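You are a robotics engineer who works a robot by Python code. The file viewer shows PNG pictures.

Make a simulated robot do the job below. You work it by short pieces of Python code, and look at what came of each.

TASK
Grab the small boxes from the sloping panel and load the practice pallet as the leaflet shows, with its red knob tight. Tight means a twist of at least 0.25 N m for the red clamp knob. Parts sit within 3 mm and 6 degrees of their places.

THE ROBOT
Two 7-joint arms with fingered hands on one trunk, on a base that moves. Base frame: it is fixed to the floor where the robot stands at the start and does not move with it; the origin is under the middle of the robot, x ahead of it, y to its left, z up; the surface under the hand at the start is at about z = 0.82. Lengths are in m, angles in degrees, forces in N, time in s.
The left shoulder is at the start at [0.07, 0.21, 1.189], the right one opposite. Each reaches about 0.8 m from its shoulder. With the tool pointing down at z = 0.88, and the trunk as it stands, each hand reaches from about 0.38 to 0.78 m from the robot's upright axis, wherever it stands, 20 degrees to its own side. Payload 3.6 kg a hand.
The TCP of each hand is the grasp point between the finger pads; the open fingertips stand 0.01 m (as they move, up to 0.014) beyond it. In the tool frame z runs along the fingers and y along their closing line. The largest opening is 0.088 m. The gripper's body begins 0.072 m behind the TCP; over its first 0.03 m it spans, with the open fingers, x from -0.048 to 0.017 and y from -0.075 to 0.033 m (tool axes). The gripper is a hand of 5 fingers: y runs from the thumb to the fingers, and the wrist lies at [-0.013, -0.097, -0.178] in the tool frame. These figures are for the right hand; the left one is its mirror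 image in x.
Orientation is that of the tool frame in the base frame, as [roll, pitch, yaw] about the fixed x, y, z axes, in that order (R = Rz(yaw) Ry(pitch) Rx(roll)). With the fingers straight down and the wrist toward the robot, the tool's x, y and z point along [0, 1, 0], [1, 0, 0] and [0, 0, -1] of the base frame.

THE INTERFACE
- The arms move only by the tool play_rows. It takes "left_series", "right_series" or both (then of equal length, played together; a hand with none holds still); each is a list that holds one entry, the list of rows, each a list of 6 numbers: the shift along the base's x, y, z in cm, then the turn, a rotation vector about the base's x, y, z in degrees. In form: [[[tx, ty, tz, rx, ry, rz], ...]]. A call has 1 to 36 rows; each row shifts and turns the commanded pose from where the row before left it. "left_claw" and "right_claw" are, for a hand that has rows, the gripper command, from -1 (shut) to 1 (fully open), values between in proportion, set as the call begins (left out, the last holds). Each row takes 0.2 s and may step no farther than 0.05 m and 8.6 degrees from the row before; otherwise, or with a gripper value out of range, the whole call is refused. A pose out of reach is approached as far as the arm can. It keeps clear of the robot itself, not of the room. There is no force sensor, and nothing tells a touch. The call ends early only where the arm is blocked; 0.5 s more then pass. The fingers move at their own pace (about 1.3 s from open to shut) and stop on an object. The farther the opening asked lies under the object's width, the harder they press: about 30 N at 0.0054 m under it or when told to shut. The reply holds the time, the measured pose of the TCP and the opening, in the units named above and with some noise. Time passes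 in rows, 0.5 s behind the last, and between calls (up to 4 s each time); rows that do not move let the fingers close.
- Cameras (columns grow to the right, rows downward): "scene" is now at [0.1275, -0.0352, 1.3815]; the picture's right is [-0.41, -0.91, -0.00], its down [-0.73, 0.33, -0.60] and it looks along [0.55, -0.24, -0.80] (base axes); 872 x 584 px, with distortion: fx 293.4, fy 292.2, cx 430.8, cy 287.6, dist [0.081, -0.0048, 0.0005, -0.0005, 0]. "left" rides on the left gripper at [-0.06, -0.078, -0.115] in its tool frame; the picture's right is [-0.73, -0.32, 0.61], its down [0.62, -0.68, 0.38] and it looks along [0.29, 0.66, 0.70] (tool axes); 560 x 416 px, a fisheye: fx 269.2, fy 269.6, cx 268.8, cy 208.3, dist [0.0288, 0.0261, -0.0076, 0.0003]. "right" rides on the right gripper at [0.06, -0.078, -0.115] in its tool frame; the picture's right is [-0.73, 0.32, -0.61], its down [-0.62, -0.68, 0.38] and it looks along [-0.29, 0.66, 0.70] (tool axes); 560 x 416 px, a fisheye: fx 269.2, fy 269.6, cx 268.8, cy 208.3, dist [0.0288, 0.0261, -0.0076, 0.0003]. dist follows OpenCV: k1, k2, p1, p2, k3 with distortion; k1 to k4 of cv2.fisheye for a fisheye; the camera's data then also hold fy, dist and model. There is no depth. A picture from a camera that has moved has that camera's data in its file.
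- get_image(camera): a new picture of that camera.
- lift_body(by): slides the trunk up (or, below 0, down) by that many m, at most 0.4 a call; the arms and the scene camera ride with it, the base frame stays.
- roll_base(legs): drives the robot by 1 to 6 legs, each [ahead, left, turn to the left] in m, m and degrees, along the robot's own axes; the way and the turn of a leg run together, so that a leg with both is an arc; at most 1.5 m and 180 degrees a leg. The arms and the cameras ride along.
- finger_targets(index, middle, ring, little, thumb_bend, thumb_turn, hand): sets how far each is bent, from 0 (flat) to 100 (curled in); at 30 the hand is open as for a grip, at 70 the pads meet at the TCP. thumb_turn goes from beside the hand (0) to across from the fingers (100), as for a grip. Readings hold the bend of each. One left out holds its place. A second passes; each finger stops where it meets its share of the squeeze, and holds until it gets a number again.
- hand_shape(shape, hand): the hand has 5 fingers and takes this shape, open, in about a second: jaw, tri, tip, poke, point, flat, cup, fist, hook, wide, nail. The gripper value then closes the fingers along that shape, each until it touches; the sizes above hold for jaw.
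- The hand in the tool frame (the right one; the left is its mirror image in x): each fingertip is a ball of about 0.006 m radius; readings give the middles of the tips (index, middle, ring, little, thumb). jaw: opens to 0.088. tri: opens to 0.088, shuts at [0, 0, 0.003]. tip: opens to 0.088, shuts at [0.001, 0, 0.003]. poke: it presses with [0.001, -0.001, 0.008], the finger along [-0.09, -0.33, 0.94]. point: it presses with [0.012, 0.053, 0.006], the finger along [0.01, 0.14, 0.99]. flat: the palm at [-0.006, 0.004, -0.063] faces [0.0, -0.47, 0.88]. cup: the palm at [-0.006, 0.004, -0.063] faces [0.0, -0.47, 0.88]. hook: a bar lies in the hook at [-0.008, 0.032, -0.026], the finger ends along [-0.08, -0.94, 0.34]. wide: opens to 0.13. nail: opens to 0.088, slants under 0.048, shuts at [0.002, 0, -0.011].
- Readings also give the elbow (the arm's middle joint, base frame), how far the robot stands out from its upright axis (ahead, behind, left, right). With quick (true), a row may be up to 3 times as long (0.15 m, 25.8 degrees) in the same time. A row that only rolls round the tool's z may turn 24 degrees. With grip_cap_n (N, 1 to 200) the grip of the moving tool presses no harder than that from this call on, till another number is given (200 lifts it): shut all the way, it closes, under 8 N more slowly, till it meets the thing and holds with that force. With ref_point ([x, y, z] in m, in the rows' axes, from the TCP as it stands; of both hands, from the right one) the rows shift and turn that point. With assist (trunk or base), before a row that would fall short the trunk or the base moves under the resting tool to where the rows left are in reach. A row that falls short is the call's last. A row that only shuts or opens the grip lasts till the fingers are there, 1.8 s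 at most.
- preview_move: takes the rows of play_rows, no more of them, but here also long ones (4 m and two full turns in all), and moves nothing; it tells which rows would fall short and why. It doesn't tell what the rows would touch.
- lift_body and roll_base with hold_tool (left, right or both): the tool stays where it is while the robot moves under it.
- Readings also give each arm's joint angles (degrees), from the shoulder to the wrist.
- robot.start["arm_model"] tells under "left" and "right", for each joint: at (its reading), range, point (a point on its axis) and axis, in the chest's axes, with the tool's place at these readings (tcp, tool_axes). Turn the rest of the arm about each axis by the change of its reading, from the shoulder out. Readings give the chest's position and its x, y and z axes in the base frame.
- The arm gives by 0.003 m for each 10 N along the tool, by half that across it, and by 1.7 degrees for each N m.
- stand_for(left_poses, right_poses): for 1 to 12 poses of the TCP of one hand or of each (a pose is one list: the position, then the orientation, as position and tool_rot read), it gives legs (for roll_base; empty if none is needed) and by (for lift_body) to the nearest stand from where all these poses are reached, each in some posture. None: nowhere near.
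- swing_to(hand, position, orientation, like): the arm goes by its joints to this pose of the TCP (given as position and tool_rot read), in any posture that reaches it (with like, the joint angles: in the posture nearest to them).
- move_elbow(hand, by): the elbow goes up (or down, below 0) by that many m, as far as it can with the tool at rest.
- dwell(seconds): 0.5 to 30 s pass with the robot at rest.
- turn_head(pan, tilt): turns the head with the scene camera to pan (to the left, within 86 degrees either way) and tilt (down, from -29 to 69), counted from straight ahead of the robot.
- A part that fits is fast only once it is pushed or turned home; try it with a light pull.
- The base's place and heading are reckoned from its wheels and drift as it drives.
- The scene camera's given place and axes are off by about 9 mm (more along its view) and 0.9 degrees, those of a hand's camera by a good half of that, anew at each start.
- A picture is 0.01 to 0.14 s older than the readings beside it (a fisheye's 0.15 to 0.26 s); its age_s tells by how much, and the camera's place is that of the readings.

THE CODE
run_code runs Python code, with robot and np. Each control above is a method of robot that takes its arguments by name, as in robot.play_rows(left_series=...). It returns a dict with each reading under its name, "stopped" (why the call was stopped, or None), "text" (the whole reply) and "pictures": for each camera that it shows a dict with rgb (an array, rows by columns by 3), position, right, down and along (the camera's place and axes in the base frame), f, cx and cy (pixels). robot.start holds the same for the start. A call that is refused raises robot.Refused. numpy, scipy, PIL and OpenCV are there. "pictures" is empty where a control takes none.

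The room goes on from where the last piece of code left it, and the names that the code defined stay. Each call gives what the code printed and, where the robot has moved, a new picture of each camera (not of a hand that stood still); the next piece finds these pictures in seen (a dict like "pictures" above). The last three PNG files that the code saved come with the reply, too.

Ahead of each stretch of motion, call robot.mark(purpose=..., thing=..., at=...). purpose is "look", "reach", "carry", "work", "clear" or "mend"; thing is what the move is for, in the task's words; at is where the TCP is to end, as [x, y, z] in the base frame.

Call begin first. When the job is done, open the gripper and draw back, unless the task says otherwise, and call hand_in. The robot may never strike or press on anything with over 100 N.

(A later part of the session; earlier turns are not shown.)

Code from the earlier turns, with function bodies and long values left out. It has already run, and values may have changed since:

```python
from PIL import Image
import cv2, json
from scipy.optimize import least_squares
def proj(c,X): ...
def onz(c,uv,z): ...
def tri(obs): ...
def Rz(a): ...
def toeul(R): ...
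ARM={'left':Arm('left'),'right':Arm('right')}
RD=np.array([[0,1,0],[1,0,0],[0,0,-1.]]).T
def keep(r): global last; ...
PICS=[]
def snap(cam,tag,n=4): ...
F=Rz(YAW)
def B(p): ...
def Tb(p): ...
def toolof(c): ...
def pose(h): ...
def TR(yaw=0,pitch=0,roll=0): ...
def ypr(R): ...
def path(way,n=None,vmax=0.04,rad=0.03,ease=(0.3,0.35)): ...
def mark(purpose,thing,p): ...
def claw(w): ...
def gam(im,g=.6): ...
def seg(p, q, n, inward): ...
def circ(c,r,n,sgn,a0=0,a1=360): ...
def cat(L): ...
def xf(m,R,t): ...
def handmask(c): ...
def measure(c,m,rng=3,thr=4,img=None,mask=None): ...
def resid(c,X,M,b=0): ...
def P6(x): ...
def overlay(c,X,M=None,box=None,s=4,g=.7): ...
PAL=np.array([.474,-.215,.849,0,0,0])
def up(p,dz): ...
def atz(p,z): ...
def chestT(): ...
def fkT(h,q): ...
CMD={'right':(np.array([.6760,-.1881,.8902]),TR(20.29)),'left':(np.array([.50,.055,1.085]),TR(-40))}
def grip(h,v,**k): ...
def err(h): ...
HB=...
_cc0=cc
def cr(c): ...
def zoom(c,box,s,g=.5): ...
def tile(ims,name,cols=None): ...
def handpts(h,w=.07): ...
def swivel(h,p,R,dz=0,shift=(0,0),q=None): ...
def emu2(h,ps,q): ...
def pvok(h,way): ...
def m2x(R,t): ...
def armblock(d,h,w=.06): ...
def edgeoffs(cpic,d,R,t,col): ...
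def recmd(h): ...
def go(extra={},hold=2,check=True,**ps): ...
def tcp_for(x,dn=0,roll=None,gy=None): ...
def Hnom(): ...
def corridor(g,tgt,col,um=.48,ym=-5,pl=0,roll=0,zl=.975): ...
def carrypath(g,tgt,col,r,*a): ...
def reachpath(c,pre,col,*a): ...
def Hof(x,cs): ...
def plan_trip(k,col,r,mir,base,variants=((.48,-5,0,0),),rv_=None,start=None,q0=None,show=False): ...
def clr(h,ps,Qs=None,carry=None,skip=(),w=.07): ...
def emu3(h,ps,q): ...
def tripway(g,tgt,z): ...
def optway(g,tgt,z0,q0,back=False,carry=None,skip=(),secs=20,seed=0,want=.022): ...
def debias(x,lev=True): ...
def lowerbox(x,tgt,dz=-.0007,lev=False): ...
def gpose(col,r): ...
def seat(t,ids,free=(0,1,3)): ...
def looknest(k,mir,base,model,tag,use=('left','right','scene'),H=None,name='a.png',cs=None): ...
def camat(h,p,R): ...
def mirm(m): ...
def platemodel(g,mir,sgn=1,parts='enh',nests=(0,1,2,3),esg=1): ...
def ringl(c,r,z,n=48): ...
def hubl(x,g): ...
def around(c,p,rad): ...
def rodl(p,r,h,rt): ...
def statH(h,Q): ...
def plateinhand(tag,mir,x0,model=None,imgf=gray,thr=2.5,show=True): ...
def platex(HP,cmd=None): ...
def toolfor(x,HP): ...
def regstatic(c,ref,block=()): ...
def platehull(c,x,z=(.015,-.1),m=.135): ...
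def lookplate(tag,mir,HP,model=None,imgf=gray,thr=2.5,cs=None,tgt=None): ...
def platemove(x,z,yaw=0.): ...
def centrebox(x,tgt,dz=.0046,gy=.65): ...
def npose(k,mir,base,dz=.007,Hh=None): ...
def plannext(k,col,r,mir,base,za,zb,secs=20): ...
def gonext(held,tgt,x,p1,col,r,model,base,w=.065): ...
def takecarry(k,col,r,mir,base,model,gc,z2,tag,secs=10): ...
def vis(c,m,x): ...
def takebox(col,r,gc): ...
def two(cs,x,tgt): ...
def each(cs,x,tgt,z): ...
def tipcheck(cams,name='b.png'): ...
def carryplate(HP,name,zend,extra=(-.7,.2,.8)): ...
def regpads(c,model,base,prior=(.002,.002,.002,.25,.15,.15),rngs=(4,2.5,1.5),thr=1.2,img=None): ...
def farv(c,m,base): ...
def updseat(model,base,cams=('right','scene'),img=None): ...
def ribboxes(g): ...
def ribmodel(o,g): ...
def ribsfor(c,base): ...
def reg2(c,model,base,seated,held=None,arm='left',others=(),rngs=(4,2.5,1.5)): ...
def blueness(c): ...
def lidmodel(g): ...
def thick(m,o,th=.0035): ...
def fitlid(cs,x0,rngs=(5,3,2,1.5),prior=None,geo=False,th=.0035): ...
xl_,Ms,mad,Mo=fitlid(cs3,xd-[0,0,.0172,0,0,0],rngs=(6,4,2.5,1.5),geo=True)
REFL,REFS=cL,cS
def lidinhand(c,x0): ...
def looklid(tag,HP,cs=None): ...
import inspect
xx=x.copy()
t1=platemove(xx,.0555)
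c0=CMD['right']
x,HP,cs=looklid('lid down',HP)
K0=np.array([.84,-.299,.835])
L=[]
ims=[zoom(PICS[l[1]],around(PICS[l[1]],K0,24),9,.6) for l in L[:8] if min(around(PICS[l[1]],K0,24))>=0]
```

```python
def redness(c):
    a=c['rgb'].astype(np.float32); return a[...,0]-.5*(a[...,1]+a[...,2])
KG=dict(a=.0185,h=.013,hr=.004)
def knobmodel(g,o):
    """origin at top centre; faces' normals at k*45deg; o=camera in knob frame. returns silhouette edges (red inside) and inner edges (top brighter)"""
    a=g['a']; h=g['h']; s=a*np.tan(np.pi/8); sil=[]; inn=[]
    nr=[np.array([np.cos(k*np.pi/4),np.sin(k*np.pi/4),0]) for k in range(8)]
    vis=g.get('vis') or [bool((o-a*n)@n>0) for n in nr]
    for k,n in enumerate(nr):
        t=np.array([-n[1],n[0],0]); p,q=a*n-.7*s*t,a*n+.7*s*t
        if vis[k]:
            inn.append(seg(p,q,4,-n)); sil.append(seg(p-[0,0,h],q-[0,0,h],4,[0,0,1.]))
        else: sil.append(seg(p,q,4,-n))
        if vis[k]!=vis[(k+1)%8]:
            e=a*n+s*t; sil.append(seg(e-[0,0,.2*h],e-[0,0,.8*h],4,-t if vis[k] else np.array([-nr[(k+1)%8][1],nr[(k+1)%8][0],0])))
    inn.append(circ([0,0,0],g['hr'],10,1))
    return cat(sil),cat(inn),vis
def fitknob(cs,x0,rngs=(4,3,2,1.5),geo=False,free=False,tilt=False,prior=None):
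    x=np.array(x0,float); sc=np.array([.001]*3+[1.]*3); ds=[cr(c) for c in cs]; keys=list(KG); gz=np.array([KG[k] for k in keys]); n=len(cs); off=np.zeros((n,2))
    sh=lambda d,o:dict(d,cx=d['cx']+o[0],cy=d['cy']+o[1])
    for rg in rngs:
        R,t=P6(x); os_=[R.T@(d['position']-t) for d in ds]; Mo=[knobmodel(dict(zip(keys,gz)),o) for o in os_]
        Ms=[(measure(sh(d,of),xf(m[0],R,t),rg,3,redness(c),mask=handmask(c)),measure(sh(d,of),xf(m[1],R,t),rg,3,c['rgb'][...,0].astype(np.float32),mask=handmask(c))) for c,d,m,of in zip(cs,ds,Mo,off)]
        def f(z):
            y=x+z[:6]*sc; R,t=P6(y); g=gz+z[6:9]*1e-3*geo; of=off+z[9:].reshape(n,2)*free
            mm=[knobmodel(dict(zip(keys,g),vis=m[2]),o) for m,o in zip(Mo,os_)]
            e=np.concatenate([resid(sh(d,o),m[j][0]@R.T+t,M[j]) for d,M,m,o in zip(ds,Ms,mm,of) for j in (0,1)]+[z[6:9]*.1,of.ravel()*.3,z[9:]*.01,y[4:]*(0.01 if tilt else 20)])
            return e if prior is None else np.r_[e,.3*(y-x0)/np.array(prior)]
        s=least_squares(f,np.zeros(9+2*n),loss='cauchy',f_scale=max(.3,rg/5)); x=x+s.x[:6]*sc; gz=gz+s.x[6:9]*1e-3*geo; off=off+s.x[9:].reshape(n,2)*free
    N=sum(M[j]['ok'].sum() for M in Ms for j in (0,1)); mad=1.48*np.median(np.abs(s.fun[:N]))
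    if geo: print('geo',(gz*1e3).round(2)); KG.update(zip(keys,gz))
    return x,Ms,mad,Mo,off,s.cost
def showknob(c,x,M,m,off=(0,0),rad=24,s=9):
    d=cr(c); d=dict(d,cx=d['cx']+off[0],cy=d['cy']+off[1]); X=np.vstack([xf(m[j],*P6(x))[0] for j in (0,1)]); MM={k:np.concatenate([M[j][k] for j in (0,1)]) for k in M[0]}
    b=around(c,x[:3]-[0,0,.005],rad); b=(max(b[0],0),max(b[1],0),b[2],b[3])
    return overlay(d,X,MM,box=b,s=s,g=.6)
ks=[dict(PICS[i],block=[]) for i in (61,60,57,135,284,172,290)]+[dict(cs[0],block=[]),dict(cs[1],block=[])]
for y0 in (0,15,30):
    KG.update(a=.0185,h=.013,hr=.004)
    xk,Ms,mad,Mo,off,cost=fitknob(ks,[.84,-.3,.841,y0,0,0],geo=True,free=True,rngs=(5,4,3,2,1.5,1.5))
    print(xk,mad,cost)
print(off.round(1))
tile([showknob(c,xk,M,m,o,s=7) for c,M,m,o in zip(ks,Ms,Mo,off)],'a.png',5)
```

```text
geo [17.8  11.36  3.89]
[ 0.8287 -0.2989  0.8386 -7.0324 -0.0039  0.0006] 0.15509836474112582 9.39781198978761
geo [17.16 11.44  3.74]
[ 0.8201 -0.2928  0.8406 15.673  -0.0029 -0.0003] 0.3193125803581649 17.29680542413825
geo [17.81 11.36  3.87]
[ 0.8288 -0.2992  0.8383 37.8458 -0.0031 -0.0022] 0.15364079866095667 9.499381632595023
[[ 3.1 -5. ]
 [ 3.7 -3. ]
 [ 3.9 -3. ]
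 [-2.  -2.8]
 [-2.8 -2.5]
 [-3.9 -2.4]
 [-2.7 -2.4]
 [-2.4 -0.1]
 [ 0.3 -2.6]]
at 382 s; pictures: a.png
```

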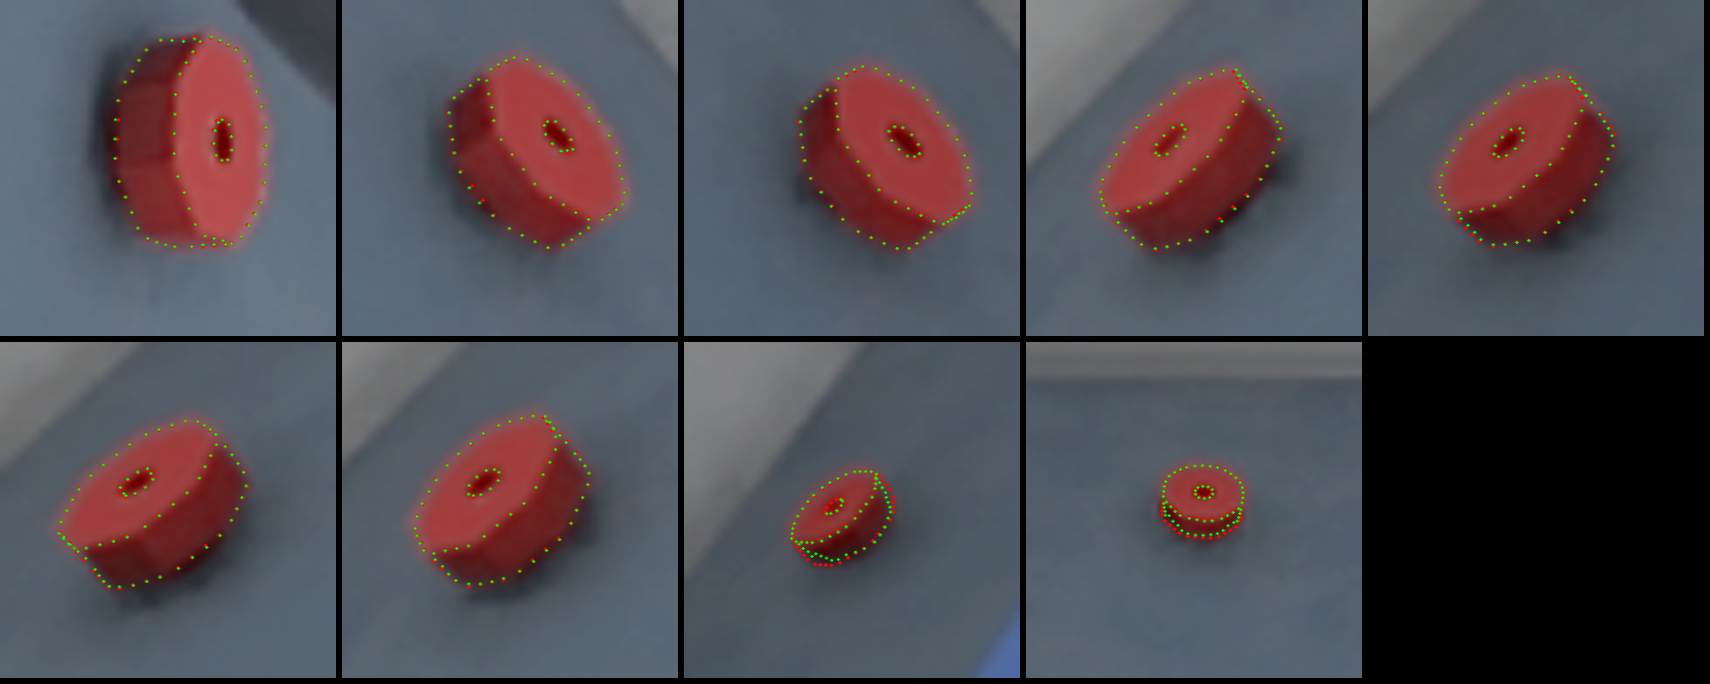

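```python
obs=[(cr(c),proj(cr(c),xk[None,:3])[0]+o) for c,o in zip(ks,off)]
X,e=tri(obs); print(X,np.round(e,1))
xk2,Ms,mad,Mo,off2,cost=fitknob(ks,[*X,-7,0,0],geo=True,free=True,rngs=(2,1.5))
print(xk2,mad,off2.round(1))
KN=np.r_[X,xk2[3],0,0]
print({k:v for k,v in last.items() if k not in('pictures','text')} if isinstance(last,dict) else type(last))
```

```text
[ 0.8385 -0.2995  0.8399] [0.4 0.4 0.6 0.4 0.6 0.7 0.6 0.3 0.3]
geo [17.79 11.35  3.89]
[ 0.8285 -0.2988  0.8386 -7.048  -0.004   0.0007] 0.15305323302525403 [[ 3.  -4.9]
 [ 3.8 -2.7]
 [ 4.  -2.8]
 [-1.7 -2.9]
 [-2.6 -2.6]
 [-3.6 -2.4]
 [-2.5 -2.4]
 [-2.4 -0.1]
 [ 0.4 -2.5]]
{'stopped': None, 'time': 381.8, 'left_position': [0.4191, -0.1015, 1.0298], 'left_tool_rot': [158.0, -0.1, 42.9], 'left_width': 0.0652, 'left_shape': 'jaw', 'left_bend': [41.0, 41.0, 41.0, 41.0, 40.0, 99.0], 'left_fingertips': [[-0.0048, 0.0381, 0.0045], [0.0102, 0.0376, 0.0036], [0.0224, 0.0378, -0.0004], [0.0357, 0.0393, -0.0127], [0.0003, -0.0385, 0.0022]], 'left_joint angles': [94.8, 72.6, -117.9, 125.9, 26.1, -19.6, 58.4], 'left_elbow': [0.1783, 0.2571, 1.2629], 'right_position': [0.393, -0.3437, 0.9173], 'right_tool_rot': [179.8, 0.3, 99.6], 'right_width': 0.0294, 'right_shape': 'tri', 'right_bend': [57.0, 56.0, 100.0, 100.0, 55.0, 100.0], 'right_fingertips': [[0.0081, 0.0196, 0.0034], [-0.0081, 0.0219, 0.0032], [-0.0207, -0.0039, -0.056], [-0.0313, -0.0047, -0.0587], [0.0, -0.0211, 0.002]], 'right_joint angles': [79.9, 34.7, -110.4, 109.5, 32.5, -55.5, 79.7], 'right_elbow': [0.1798, -0.6141, 1.21], "right joints allow a turn about the tool's z of": [120.0, -40.0], 'trunk travel left (down, up)': [-0.805, 0.135], 'robot x, y, heading': [-0.0921, -0.2026, -9.6], 'stands out': [0.553, 0.267, 0.567, 0.431], 'chest position': [-0.0843, -0.2004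, 1.2671], 'chest axes': [[0.9861, -0.166, -0.0022], [0.166, 0.9861, -0.0006], [0.0023, 0.0003, 1.0]], 'head pan, tilt': [-8.1, 50.1]}
at 382 s; pictures: none, as the robot has not moved
```

```python
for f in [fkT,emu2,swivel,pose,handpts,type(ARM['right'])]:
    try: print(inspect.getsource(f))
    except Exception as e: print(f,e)
print(ARM['right'].rng, [k for k in dir(ARM['right']) if not k.startswith('_')])
am=robot.start['arm_model']['right']; print(am)
d=cr(cs[1]); 
for uv in [(430,552),(500,546),(600,538),(380,570),(430,505),(470,505)]:
    print(uv,[onz(d,np.array([uv],float),z)[0].round(3) for z in (.82,.3)])
print(d['position'])
print(onz(d,np.array([[200,432],[430,428],[650,432]],float),.821))
```

```text
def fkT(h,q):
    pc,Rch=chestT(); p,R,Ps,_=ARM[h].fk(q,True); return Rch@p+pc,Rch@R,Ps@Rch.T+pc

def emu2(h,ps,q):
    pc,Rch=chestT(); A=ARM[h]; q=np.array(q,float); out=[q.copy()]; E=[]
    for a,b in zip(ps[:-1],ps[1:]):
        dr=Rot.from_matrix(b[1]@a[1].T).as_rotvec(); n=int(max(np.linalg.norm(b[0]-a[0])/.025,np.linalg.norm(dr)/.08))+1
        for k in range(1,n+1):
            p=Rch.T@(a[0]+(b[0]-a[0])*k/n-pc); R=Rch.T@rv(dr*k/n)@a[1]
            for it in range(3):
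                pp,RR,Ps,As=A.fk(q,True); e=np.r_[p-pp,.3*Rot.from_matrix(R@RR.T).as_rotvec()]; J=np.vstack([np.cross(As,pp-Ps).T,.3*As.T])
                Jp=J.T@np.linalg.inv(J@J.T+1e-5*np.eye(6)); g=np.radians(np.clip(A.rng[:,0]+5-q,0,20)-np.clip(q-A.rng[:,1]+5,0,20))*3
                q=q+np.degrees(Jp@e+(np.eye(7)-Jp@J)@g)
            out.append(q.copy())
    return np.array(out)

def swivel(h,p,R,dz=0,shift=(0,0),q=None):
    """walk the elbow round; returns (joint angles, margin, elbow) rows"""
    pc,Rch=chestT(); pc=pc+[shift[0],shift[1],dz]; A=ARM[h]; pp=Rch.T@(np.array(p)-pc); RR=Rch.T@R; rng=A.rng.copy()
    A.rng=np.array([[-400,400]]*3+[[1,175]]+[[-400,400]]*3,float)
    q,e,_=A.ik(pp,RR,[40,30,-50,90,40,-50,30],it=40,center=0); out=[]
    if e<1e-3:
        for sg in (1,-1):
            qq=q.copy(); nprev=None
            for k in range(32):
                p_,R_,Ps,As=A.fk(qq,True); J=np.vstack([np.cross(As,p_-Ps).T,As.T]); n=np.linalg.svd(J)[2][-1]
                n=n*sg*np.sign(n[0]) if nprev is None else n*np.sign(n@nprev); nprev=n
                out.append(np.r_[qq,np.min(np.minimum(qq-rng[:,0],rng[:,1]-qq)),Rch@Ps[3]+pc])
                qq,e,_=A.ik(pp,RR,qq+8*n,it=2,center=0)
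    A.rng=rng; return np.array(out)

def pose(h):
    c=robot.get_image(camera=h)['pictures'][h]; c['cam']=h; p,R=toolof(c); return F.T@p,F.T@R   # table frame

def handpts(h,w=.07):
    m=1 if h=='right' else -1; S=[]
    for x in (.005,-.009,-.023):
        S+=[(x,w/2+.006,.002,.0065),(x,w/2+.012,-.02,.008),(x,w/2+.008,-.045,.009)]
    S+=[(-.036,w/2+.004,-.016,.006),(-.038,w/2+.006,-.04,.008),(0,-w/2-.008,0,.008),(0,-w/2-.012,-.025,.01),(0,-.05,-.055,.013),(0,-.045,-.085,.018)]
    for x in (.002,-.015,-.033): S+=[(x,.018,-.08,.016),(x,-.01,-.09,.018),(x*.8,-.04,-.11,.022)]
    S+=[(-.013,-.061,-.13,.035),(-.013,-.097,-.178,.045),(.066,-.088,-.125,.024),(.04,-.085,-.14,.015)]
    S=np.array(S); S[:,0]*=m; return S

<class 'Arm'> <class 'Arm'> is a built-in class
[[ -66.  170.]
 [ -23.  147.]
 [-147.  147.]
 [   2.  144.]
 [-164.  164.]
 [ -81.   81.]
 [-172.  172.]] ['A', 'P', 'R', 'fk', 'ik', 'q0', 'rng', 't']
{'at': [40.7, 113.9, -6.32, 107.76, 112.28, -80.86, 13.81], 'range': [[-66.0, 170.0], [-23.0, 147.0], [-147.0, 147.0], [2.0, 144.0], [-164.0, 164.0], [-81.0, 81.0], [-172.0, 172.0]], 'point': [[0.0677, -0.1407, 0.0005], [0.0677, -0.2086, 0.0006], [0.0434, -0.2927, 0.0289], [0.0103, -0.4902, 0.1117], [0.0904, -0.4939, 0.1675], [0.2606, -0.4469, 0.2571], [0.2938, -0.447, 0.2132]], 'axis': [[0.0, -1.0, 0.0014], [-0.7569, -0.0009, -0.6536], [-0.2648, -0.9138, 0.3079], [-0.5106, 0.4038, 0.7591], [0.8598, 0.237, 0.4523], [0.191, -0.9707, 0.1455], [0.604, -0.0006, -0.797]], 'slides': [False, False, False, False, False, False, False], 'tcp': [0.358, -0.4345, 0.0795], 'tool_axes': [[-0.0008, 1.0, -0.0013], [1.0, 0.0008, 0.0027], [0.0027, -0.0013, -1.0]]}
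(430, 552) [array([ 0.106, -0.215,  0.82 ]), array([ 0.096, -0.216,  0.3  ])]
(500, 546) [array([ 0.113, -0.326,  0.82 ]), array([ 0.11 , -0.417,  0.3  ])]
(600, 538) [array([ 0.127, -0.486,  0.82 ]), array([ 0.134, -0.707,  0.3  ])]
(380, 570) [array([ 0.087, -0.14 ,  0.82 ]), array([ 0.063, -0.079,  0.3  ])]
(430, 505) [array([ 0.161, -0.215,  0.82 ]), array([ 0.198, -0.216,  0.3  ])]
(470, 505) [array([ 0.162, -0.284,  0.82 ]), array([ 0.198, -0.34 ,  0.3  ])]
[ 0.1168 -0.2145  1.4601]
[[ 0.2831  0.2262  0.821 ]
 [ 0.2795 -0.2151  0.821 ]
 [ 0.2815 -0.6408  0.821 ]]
at 382 s; pictures: none, as the robot has not moved
```

```python
_chestT=chestT
pc0,Rc0=_chestT(); print(pc0,ypr(Rc0@RD))
b0=Tb([*last['robot x, y, heading'][:2],0]); print(b0)
def chestfor(du,dv,dh,dz):
    Q=Rz(dh); return Q@(pc0-b0)+b0+[du,dv,dz],Q@Rc0
def withchest(st):
    global chestT
    chestT=_chestT if st is None else (lambda:chestfor(*st))
qr=np.array(last['right_joint angles'])
KP=np.array([KN[0],KN[1],.833]); SP=np.array([PAL[0],PAL[1],.93])
def track(h,ps,q):
    Q=emu3(h,ps,q); e=[np.linalg.norm(fkT(h,qq)[0]-p[0]) for qq,p in zip(Q,ps)]; m=np.minimum(Q-ARM[h].rng[:,0],ARM[h].rng[:,1]-Q); return Q,np.array(e),m.min(1),m.argmin(1)+1
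for st in [(0,0,0,0),(.12,0,0,-.1),(.10,0,15,0),(.11,0,15,0),(.07,0,25,0),(.08,0,25,0),(.06,0,25,-.05),(.04,0,35,-.03),(.10,-.05,15,-.04),(.08,-.08,25,-.04),(.08,.08,25,0)]:
    withchest(st); pc,Rch=chestT(); sh=pc+Rch@np.array([.0677,-.2086,0])
    out=[]
    for yw in (-7,38):
        w=KP+TR(yw)@np.array([-.013,-.097,-.178]); out.append(round(np.linalg.norm(w-sh),3))
    S=[]
    for yw in range(-60,151,15):
        s=swivel('right',SP,TR(yw)); S.append(int(s[:,7].max()) if len(s) else -99)
    print(st,'sh',sh.round(2),'dist',out,'stud margins',S)
withchest(None)
print(list(range(-60,151,15)))
```

```text
[-0.0254 -0.2203  1.2671] [7.8 0.  0. ]
[-0.0273 -0.2209  0.    ]
(0, 0, 0, 0) sh [ 0.07 -0.42  1.27] dist [np.float64(0.727), np.float64(0.747)] stud margins [5, 7, 9, 12, 15, 21, 30, 37, 41, 43, 42, 35, 26, 17, 9]
(0.12, 0, 0, -0.1) sh [ 0.19 -0.42  1.17] dist [np.float64(0.584), np.float64(0.603)] stud margins [6, 9, 12, 11, 7, 5, 4, 5, 8, 13, 18, 24, 30, 28, 20]
(0.1, 0, 15, 0) sh [ 0.22 -0.39  1.27] dist [np.float64(0.589), np.float64(0.609)] stud margins [-11, -4, 0, 1, 0, 4, 5, 7, 9, 13, 18, 23, 28, 32, 26]
(0.11, 0, 15, 0) sh [ 0.23 -0.39  1.27] dist [np.float64(0.58), np.float64(0.6)] stud margins [-12, -6, -2, 0, 0, 2, 4, 5, 8, 11, 16, 21, 26, 31, 27]
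(0.07, 0, 25, 0) sh [ 0.21 -0.36  1.27] dist [np.float64(0.588), np.float64(0.612)] stud margins [-10, -5, -1, -2, -1, 4, 4, 5, 8, 13, 17, 22, 28, 31, 25]
(0.08, 0, 25, 0) sh [ 0.22 -0.36  1.27] dist [np.float64(0.579), np.float64(0.603)] stud margins [-12, -7, -2, -2, -1, 2, 2, 4, 7, 11, 15, 20, 26, 30, 25]
(0.06, 0, 25, -0.05) sh [ 0.2  -0.36  1.22] dist [np.float64(0.578), np.float64(0.602)] stud margins [-7, -1, 0, 0, 0, 0, 0, 2, 5, 9, 15, 20, 25, 26, 19]
(0.04, 0, 35, -0.03) sh [ 0.21 -0.33  1.24] dist [np.float64(0.582), np.float64(0.61)] stud margins [-8, -5, -6, -5, -2, 0, 0, 2, 6, 10, 15, 20, 26, 25, 18]
(0.1, -0.05, 15, -0.04) sh [ 0.22 -0.44  1.23] dist [np.float64(0.582), np.float64(0.597)] stud margins [-4, 0, 3, 6, 6, 7, 6, 7, 9, 13, 18, 23, 29, 31, 25]
(0.08, -0.08, 25, -0.04) sh [ 0.22 -0.44  1.23] dist [np.float64(0.577), np.float64(0.591)] stud margins [-5, -2, 3, 4, 4, 5, 6, 6, 8, 12, 17, 22, 28, 31, 26]
(0.08, 0.08, 25, 0) sh [ 0.22 -0.28  1.27] dist [np.float64(0.577), np.float64(0.61)] stud margins [-11, -6, -5, -3, -2, -2, 0, 2, 6, 10, 15, 20, 24, 27, 20]
[-60, -45, -30, -15, 0, 15, 30, 45, 60, 75, 90, 105, 120, 135, 150]
at 382 s; pictures: none, as the robot has not moved
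```

```python
def plist(p,R): return [float(x) for x in B(p)]+[float(x) for x in toeul(F@R)]
for yw in (-7,15,38):
    for P in ([plist(KP,TR(yw))],):
        try:
            r=robot.stand_for(right_poses=P); print(yw,{k:v for k,v in r.items() if k in('legs','by')} if isinstance(r,dict) else r)
        except Exception as e: print(e)
print(r.get('text','')[:400])
def ride(pr,st):
    Q=Rz(st[2]); return Q@(pr[0]-b0)+b0+[st[0],st[1],st[3]],Q@pr[1]
def unride(pr,st):
    Q=Rz(st[2]); return Q.T@(pr[0]-b0-[st[0],st[1],st[3]])+b0,Q.T@pr[1]
print(CMD['left'][0],CMD['right'][0])
for st in [(.13,0,8,0),(.12,0,12,0),(.11,0,15,0),(.115,-.02,14,0),(.12,0.03,10,0)]:
    L=[ride(CMD['left'],np.array(st)*t) for t in np.linspace(0,1,6)]
    withchest(st); pc,Rch=chestT(); sh=pc+Rch@np.array([.0677,-.2086,0]); w=KP+TR(-7)@np.array([-.013,-.097,-.178]); s=swivel('right',KP,TR(-7)); withchest(None)
    print(st,'left clr',clr('left',L).round(3),'dist',round(np.linalg.norm(w-sh),3),'q',s[s[:,7].argmax()].round(1) if len(s) else None, 'pre',unride((np.array([.80,-.30,.95]),TR(-7)),st)[0].round(3))
```

```text
-7 {'legs': [[0.225, 0.0, 0.0]], 'by': -0.1}
15 {'legs': [[0.225, 0.0, 0.0]], 'by': -0.1}
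38 {'legs': [[0.3, 0.0, 0.0]], 'by': 0.0}
legs: [[0.3, 0.0, 0.0]]
by: 0.0
[0.43 0.03 1.03] [ 0.4773 -0.2105  0.9154]
(0.13, 0, 8, 0) left clr [0.091 0.082 0.073 0.065 0.057 0.048] dist 0.583 q [  67.3   22.4 -101.3   38.4   53.3  -38.2   66.5   36.4    0.5   -0.4    1.1] pre [ 0.652 -0.396  0.95 ]
(0.12, 0, 12, 0) left clr [0.091 0.085 0.079 0.074 0.069 0.064] dist 0.58 q [ 64.6  28.5 -93.7  41.2  48.8 -39.8  65.8  39.2   0.5  -0.4   1.1] pre [ 0.648 -0.445  0.95 ]
(0.11, 0, 15, 0) left clr [0.091 0.087 0.084 0.081 0.079 0.078] dist 0.58 q [ 66.1  31.8 -99.   41.2  53.2 -37.6  67.2  39.2   0.5  -0.4   1.2] pre [ 0.645 -0.483  0.95 ]
(0.115, -0.02, 14, 0) left clr [0.091 0.086 0.082 0.078 0.075 0.072] dist 0.582 q [ 66.5  27.9 -99.5  39.8  52.5 -38.8  68.5  37.8   0.5  -0.4   1.2] pre [ 0.65  -0.451  0.95 ]
(0.12, 0.03, 10, 0) left clr [0.091 0.084 0.077 0.071 0.065 0.059] dist 0.582 q [  66.8   28.3 -100.5   39.7   55.   -36.    63.8   37.7    0.5   -0.4    1.2] pre [ 0.65  -0.451  0.95 ]
at 382 s; pictures: scene
```

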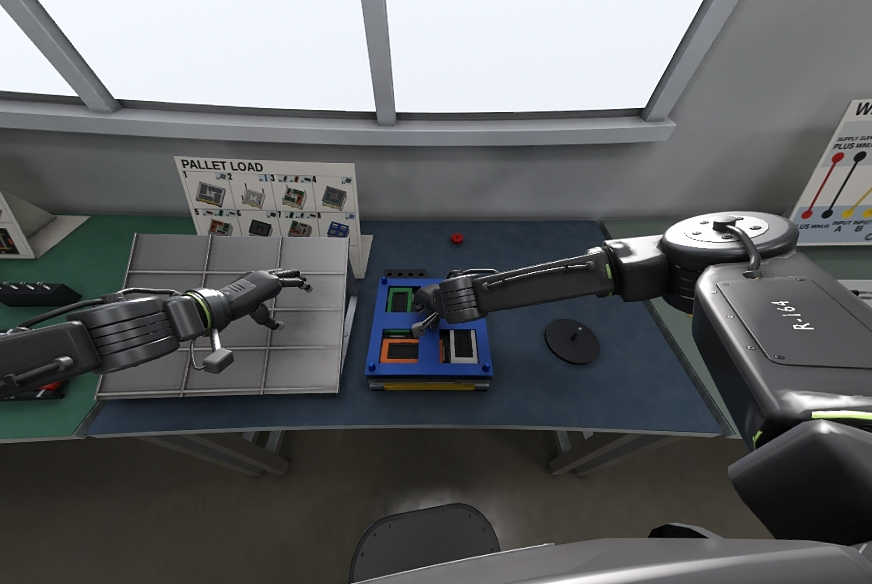

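```python
c0=CMD['right']
for st in [(.13,0,8,0),(.12,0,12,0),(.13,0,12,0),(.11,0,18,0),(.10,0,22,0)]:
    g=unride((KP,TR(-7)),st); way=path([c0,(up(c0[0],.055),c0[1]),(up(g[0],.13)-[.05,0,0],g[1]),(up(g[0],.03),g[1]),g],n=24)
    print(st,pvok('right',way),emu3('right',way,qr)[-1].round(0))
L=[]
for c in PICS:
    if c['cam']=='scene': continue
    d=cr(c)
    for z in (.8,.5):
        X=np.array([b0[0]+.1,b0[1],z]); v=X-d['position']; a=np.degrees(np.arccos(v@d['along']/np.linalg.norm(v))); u,w=proj(d,X[None])[0]
        if a<75: L.append((round(a),c['id'],c['cam'],c['tag'],z,int(u),int(w)))
L.sort(); print(L[:15])
```

```text
(0.13, 0, 8, 0) (True, 'every row is in reach') [  69.   22. -106.   38.   56.  -37.   68.]
(0.12, 0, 12, 0) (True, 'every row is in reach') [  69.   28. -107.   41.   56.  -36.   70.]
(0.13, 0, 12, 0) (True, 'every row is in reach') [  70.   30. -108.   47.   53.  -38.   75.]
(0.11, 0, 18, 0) (True, 'every row is in reach') [  69.   37. -109.   47.   55.  -36.   75.]
(0.1, 0, 22, 0) (True, 'every row is in reach') [  69.   42. -110.   48.   56.  -34.   75.]
[(52, 18, 'right', 'post1 held', 0.5, 14, 206), (53, 20, 'right', 'post1 mouth', 0.5, 10, 199), (53, 23, 'right', 'post1 in', 0.5, 9, 193), (53, 24, 'right', 'post1 press', 0.5, 8, 191), (53, 27, 'right', 'post1 open', 0.5, 8, 191), (53, 30, 'right', 'post1 regrip', 0.5, 9, 190), (53, 31, 'right', 'post1 pull', 0.5, 9, 191), (53, 33, 'right', 'post1 press2', 0.5, 9, 189), (53, 34, 'right', 'post1 open2', 0.5, 9, 187), (53, 37, 'right', 'post1 upright', 0.5, 11, 197), (53, 182, 'left', 'L2 down', 0.5, 523, 149), (54, 179, 'left', 'L2 above', 0.5, 526, 150), (58, 268, 'left', 'L3 above', 0.5, 542, 134), (58, 271, 'left', 'L3 down', 0.5, 544, 135), (58, 274, 'left', 'L3 down2', 0.5, 543, 133)]
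at 382 s; pictures: scene
```

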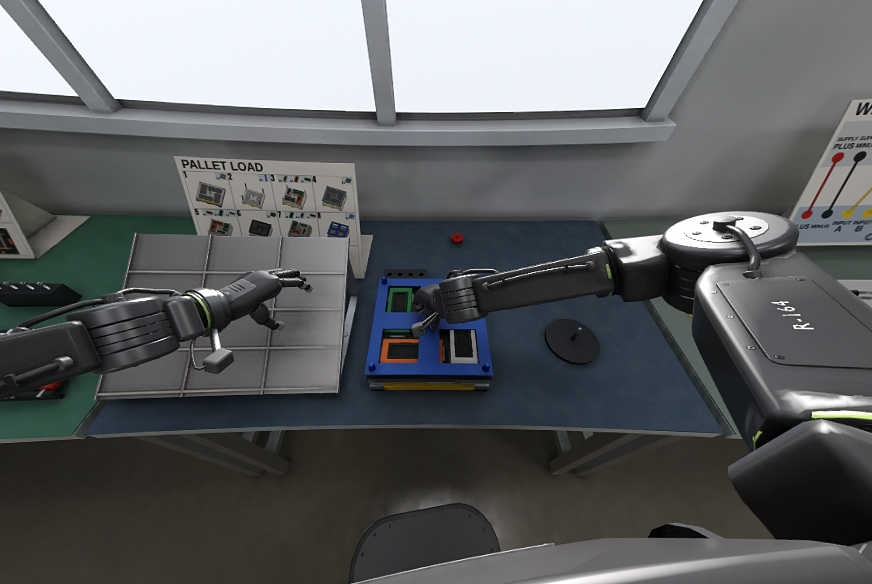

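```python
ims=[]
for i in (18,182):
    c=PICS[i]; d=cr(c); im=cv2.resize(gam(c['rgb'],.45),None,fx=1.6,fy=1.6)
    for du,col in ((0,(255,0,0)),(.133,(0,255,0))):
        X=np.array([[b0[0]+du,b0[1],z] for z in np.arange(.1,1.01,.1)])
        for p in proj(d,X): cv2.circle(im,tuple(int(a*1.6) for a in p),3,col,-1)
    ims.append(im)
tile(ims,'a.png')
```

```text
at 382 s; pictures: a.png
```

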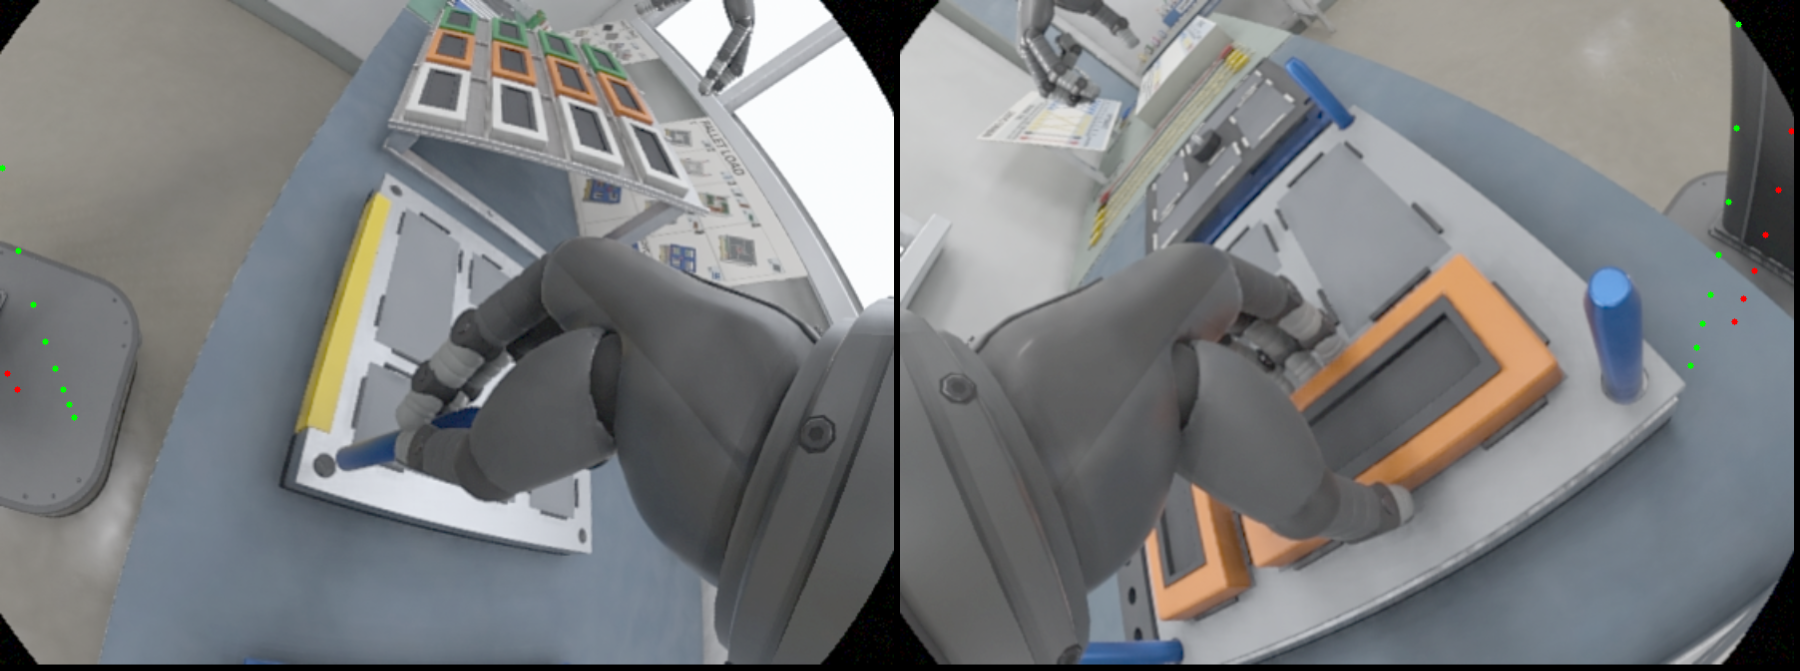

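```python
ST=(.15,-.05,12,0)
c0=CMD['right']; top=(atz(c0[0],.972)+[.012,-.012,0],c0[1])
mark('clear','blue lid',top[0])
grip('right',claw(.052))
r=go(right=path([c0,(atz(c0[0],.96),c0[1]),top],vmax=.03,rad=.012))
err('right')
cs=[snap(k,'lid free',5) for k in ('left','scene','right')]
for c,ref in zip(cs[:2],(REFL,REFS)):
    ab=armblock(_cc0(c),'right'); regstatic(c,ref,ab+[platehull(c,x,z=(.015,-.03)),platehull(c,xl_,z=(.2,0))]+(armblock(_cc0(c),'left') if c['cam']=='scene' else []))
    c['block']=list(HB.get(c['cam'],[]))+ab
LID,Ms,mad,Mo=fitlid(cs[:2],x,th=.001); print('lid-pallet',((LID-PAL)*[1e3,1e3,1e3,1,1,1]).round(2),mad)
tile([overlay(cr(k),xf(m,*P6(LID))[0],M,s=s,g=.6) for k,M,m,s in zip(cs,Ms,Mo,(4,5))]+[zoom(cs[2],around(cs[2],up(PAL[:3],.075),40),7,.6)],'a.png')
L=[ride(CMD['left'],np.array(ST)*t) for t in np.linspace(0,1,6)]; print(clr('left',L).round(3))
d=cr(cs[1]); print(onz(d,np.array([[552,470],[570,474],[290,468],[272,474]],float),0.).round(3))
```

```text
right at [ 0.4904 -0.2217  0.9723] [27.6 -0.1 -0.3] meas-cmd mm [1.1 0.8 0.3] deg [0.05 0.01 0.13] w 0.052 q [87, 38, -109, 113, 42, -56, 74] t 385.6
static 310 left 29 shift mm [ 0.22  0.54 -0.3 ] deg [-0.062 -0.02  -0.032] mad 0.12
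static 311 scene 194 shift mm [1.27 0.38 0.45] deg [-0.029  0.049  0.031] mad 0.09
lid-pallet [ 0.5   0.27 57.3   0.02  0.1  -0.09] 0.265690154571734
[0.091 0.082 0.073 0.065 0.057 0.05 ]
[[ 0.338 -0.723  0.   ]
 [ 0.327 -0.792  0.   ]
 [ 0.349  0.365  0.   ]
 [ 0.331  0.43   0.   ]]
at 386 s; pictures: scene, right, a.png
```

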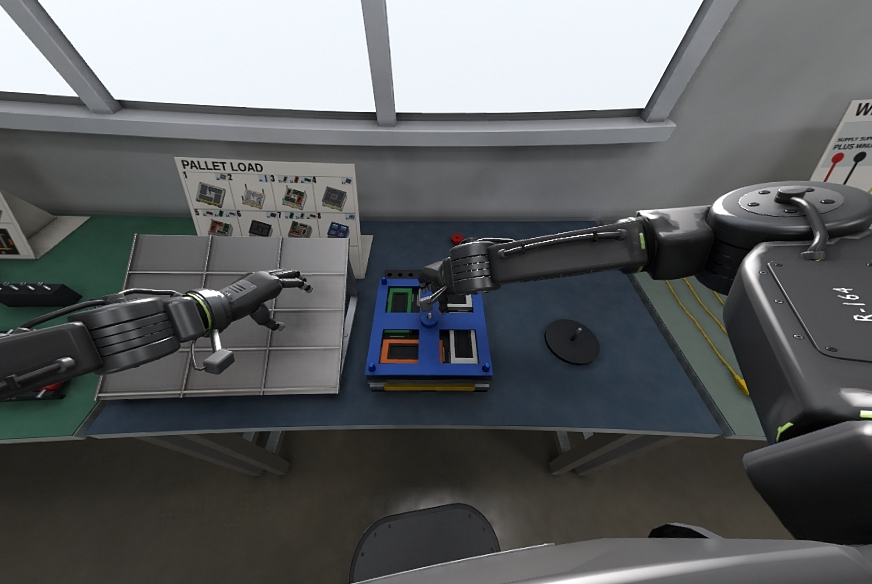

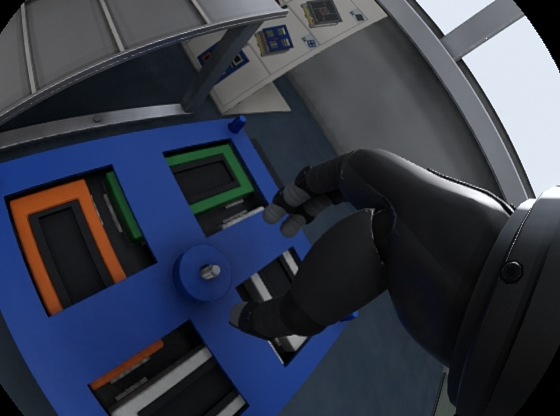

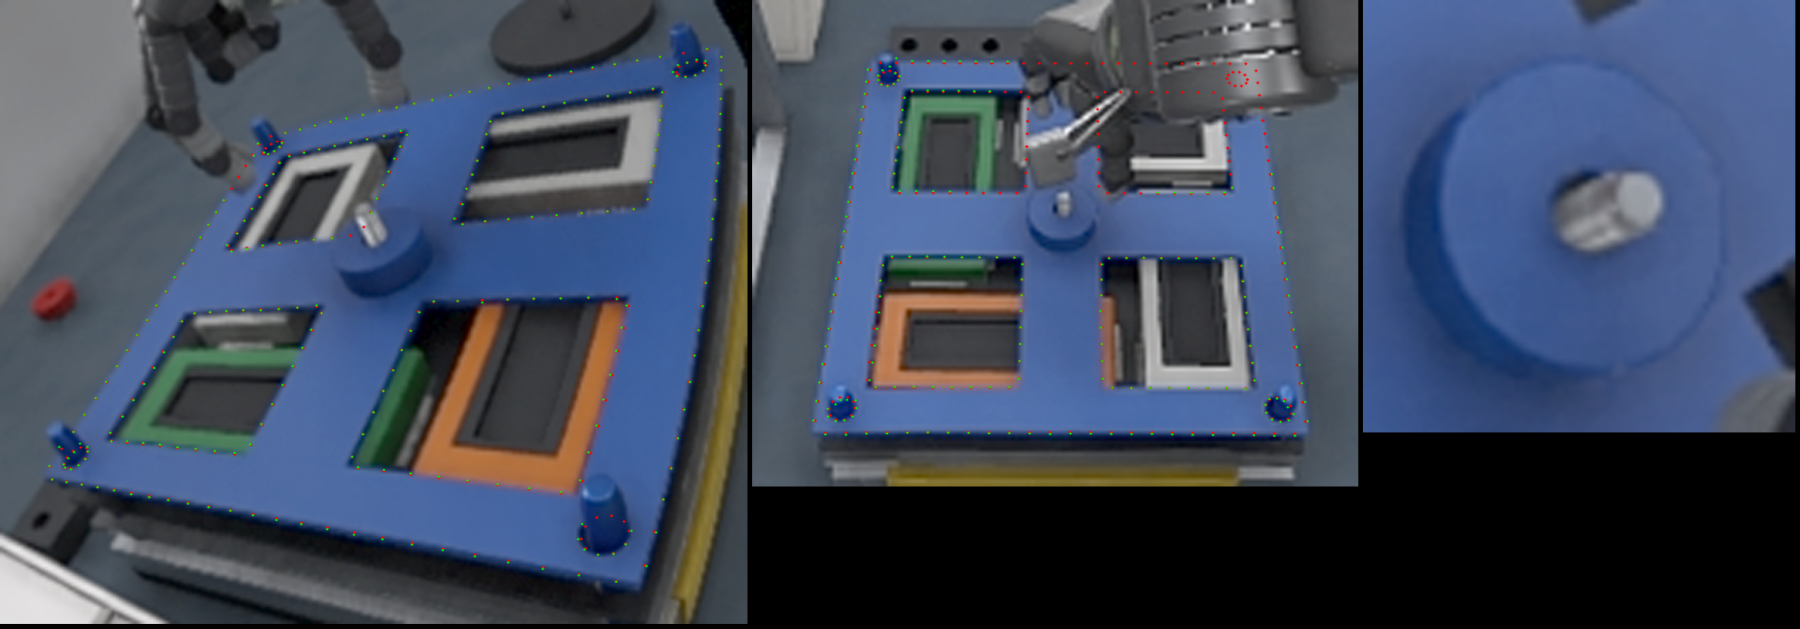

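```python
c0=CMD['right']; over=(np.array([.80,-.315,.95]),TR(38)); pre=unride(over,ST); print(pre[0],ypr(pre[1]))
way=path([c0,(np.array([.58,-.33,.98]),TR(27)),pre],vmax=.04)
print(len(way),clr('right',way,w=.052).round(3).min(),statH('right',emu3('right',way,last['right_joint angles'])))
print(clr('right',[ride(pre,np.array(ST)*t) for t in np.linspace(0,1,6)],w=.052).round(3))
mark('reach','red knob',up(KP,.004))
go(right=way,hold=0)
BASE0=list(last['robot x, y, heading'])
leg=Rz(-7.8-3)@np.array([ST[0],ST[1],0]); print(leg)
r=keep(robot.roll_base(legs=[[float(leg[0]),float(leg[1]),float(ST[2])]]))
print(r['stopped'],r['text'][:300]); print(Tb([*last['robot x, y, heading'][:2],0]),last['robot x, y, heading'])
recmd('right'); recmd('left')
```

```text
[ 0.626  -0.4049  0.95  ] [26.  0.  0.]
9 0.037 margin 25(j6) travel 172 maxstep 9
[0.08  0.081 0.092 0.115 0.139 0.155]
[ 0.138  -0.0772  0.    ]
None time: 390.6
left_position: [0.5191, -0.0777, 1.0301]
left_tool_rot: [158.1, -0.2, 55.3]
left_width: 0.0652
left_shape: jaw
left_bend: [41.0, 41.0, 41.0, 41.0, 40.0, 99.0]
left_fingertips: [[-0.0048, 0.0381, 0.0045], [0.0102, 0.0376, 0.0036], [0.0224, 0.0378, -0.0004], [0.0357, 0.0393, -0.0127], [0.0
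[ 0.1302 -0.2615  0.    ] [0.046, -0.2885, 3.0]
cmd right [ 0.8023 -0.3003  0.9512] meas-cmd [ 0.1  0.5 -0.3]
cmd left [0.5195 0.0803 1.0297] meas-cmd [-0.7  0.7  0.3]
at 391 s; pictures: scene, right, left
```

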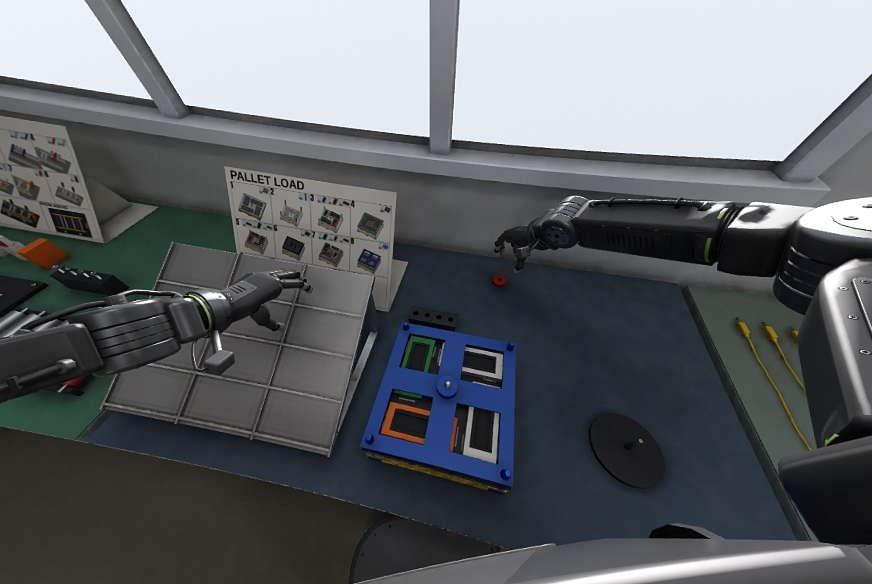

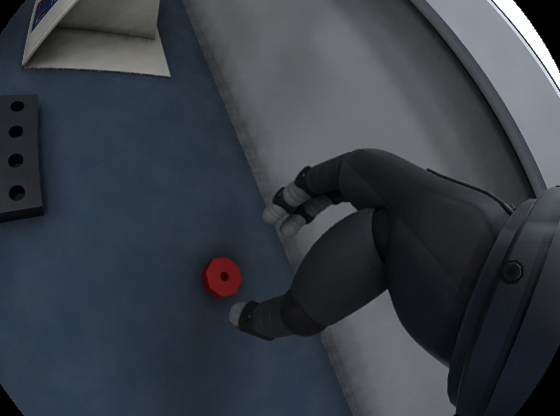

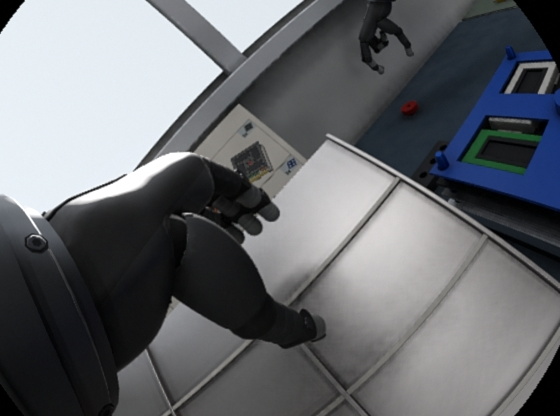

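```python
cs=[snap(k,'at knob',5) for k in ('left','scene','right')]
for c in cs: c['block']=list(HB.get(c['cam'],[]))
d=cr(cs[2]); print('edge',onz(d,np.array([[215,90],[262,215],[335,385]],float),.821).round(3))
p=onz(d,np.array([[224.5,276.5]]),.840)[0]; print(p)
KG.update(a=.0182,h=.0117,hr=.004)
xk,Ms,mad,Mo,off,cost=fitknob([cs[2]],[*p,38,0,0],prior=[.01,.01,.0001,10,1,1],geo=True); print(xk,mad)
xk3,Ms3,mad,Mo3,off,cost=fitknob(cs,xk,rngs=(4,3,2,1.5)); print('3 cams',xk3,mad)
xl2,Ml,madl,Mol=fitlid([cs[1]],LID,rngs=(9,6,4,3,2,1.5),th=.001); print('lid by odometry - before',((xl2-LID)*[1e3,1e3,1e3,1,1,1]).round(2),madl)
tile([showknob(cs[2],xk,Ms[0],Mo[0],rad=34,s=9)]+[showknob(c,xk3,M,m,rad=20,s=12) for c,M,m in zip(cs[:2],Ms3,Mo3)],'a.png')
```

```text
edge [[ 0.941 -0.036  0.821]
 [ 0.935 -0.243  0.821]
 [ 0.938 -0.487  0.821]]
[ 0.8399 -0.2979  0.84  ]
geo [18.55 11.22  4.17]
[ 0.8397 -0.2974  0.84   37.0509 -0.0002 -0.0001] 0.10645752802789844
3 cams [ 0.84   -0.2973  0.8394 36.7325 -0.0006 -0.0006] 0.2501622076592302
lid by odometry - before [-1.37  2.48  0.46  0.16 -0.17  0.2 ] 0.1263259796093671
at 391 s; pictures: a.png
```

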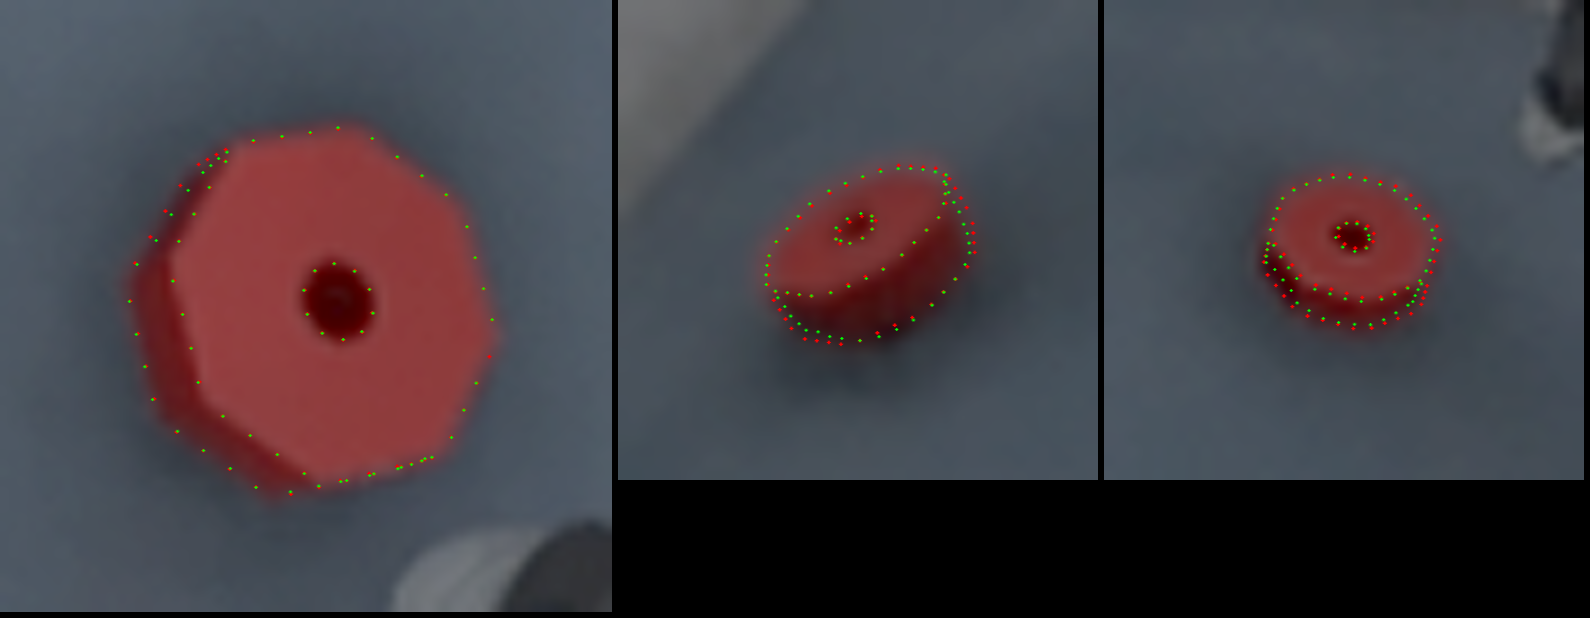

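```python
KN=np.array([.8399,-.2974,.8396,37.,0,0])
c0=CMD['right']; Rg=TR(37); g=(up(KN[:3],-.0028)-Rg@np.array([-.0003,0,0]),Rg)
way=path([c0,(up(g[0],.06),Rg),g],vmax=.03,rad=.04,ease=(.25,.5))
print(len(way),emu3('right',way,last['right_joint angles'])[-1].round(0))
mark('reach','red knob',g[0]); go(right=way); err('right')
def knobinhand(c,x0,prior=(.005,.005,.005,10,3,3),tilt=True,geo=False,rngs=(5,3,2,1.5)):
    c['block']=list(HB['right']); c.pop('reg',None)
    y,Ms,mad,Mo,off,cost=fitknob([c],x0,prior=list(prior),tilt=tilt,geo=geo,rngs=rngs)
    p,R=toolof(c); p=Tb(p); R=F.T@R; Ry_,ty=P6(y); Hh=(R.T@Ry_,R.T@(ty-p))
    print('knob',y.round(4),[int(M['ok'].sum()) for M in Ms[0]],round(mad,2),'in tool mm',(Hh[1]*1e3).round(1),'yaw/tilt vs tool',m2x(RD@Hh[0],Hh[1])[3:].round(2))
    return y,Hh,showknob(c,y,Ms[0],Mo[0],rad=70,s=6)
c=snap('right','around knob',5); y,HK,im=knobinhand(c,KN,prior=(.005,.005,.005,10,.3,.3)); tile([im],'a.png')
```

```text
7 [  70.   35. -107.   50.   97.  -20.   -1.]
right at [ 0.8403 -0.2952  0.8364] [37.   0.   0.1] meas-cmd mm [ 0.6  1.9 -0.4] deg [ 0.03  0.06 -0.02] w 0.052 q [69, 35, -105, 51, 94, -21, 0] t 392.2
numpy/_core/fromnumeric.py:3860: RuntimeWarning: Mean of empty slice.
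  return _methods._mean(a, axis=axis, dtype=dtype,
numpy/_core/_methods.py:144: RuntimeWarning: invalid value encountered in scalar divide
  ret = ret.dtype.type(ret / rcount)
knob [ 0.8399 -0.2974  0.8396 37.      0.      0.    ] [0, 0] nan in tool mm [-1.5 -1.7 -3.2] yaw/tilt vs tool [ 0.02 -0.02 -0.06]
at 392 s; pictures: scene, right, a.png
```

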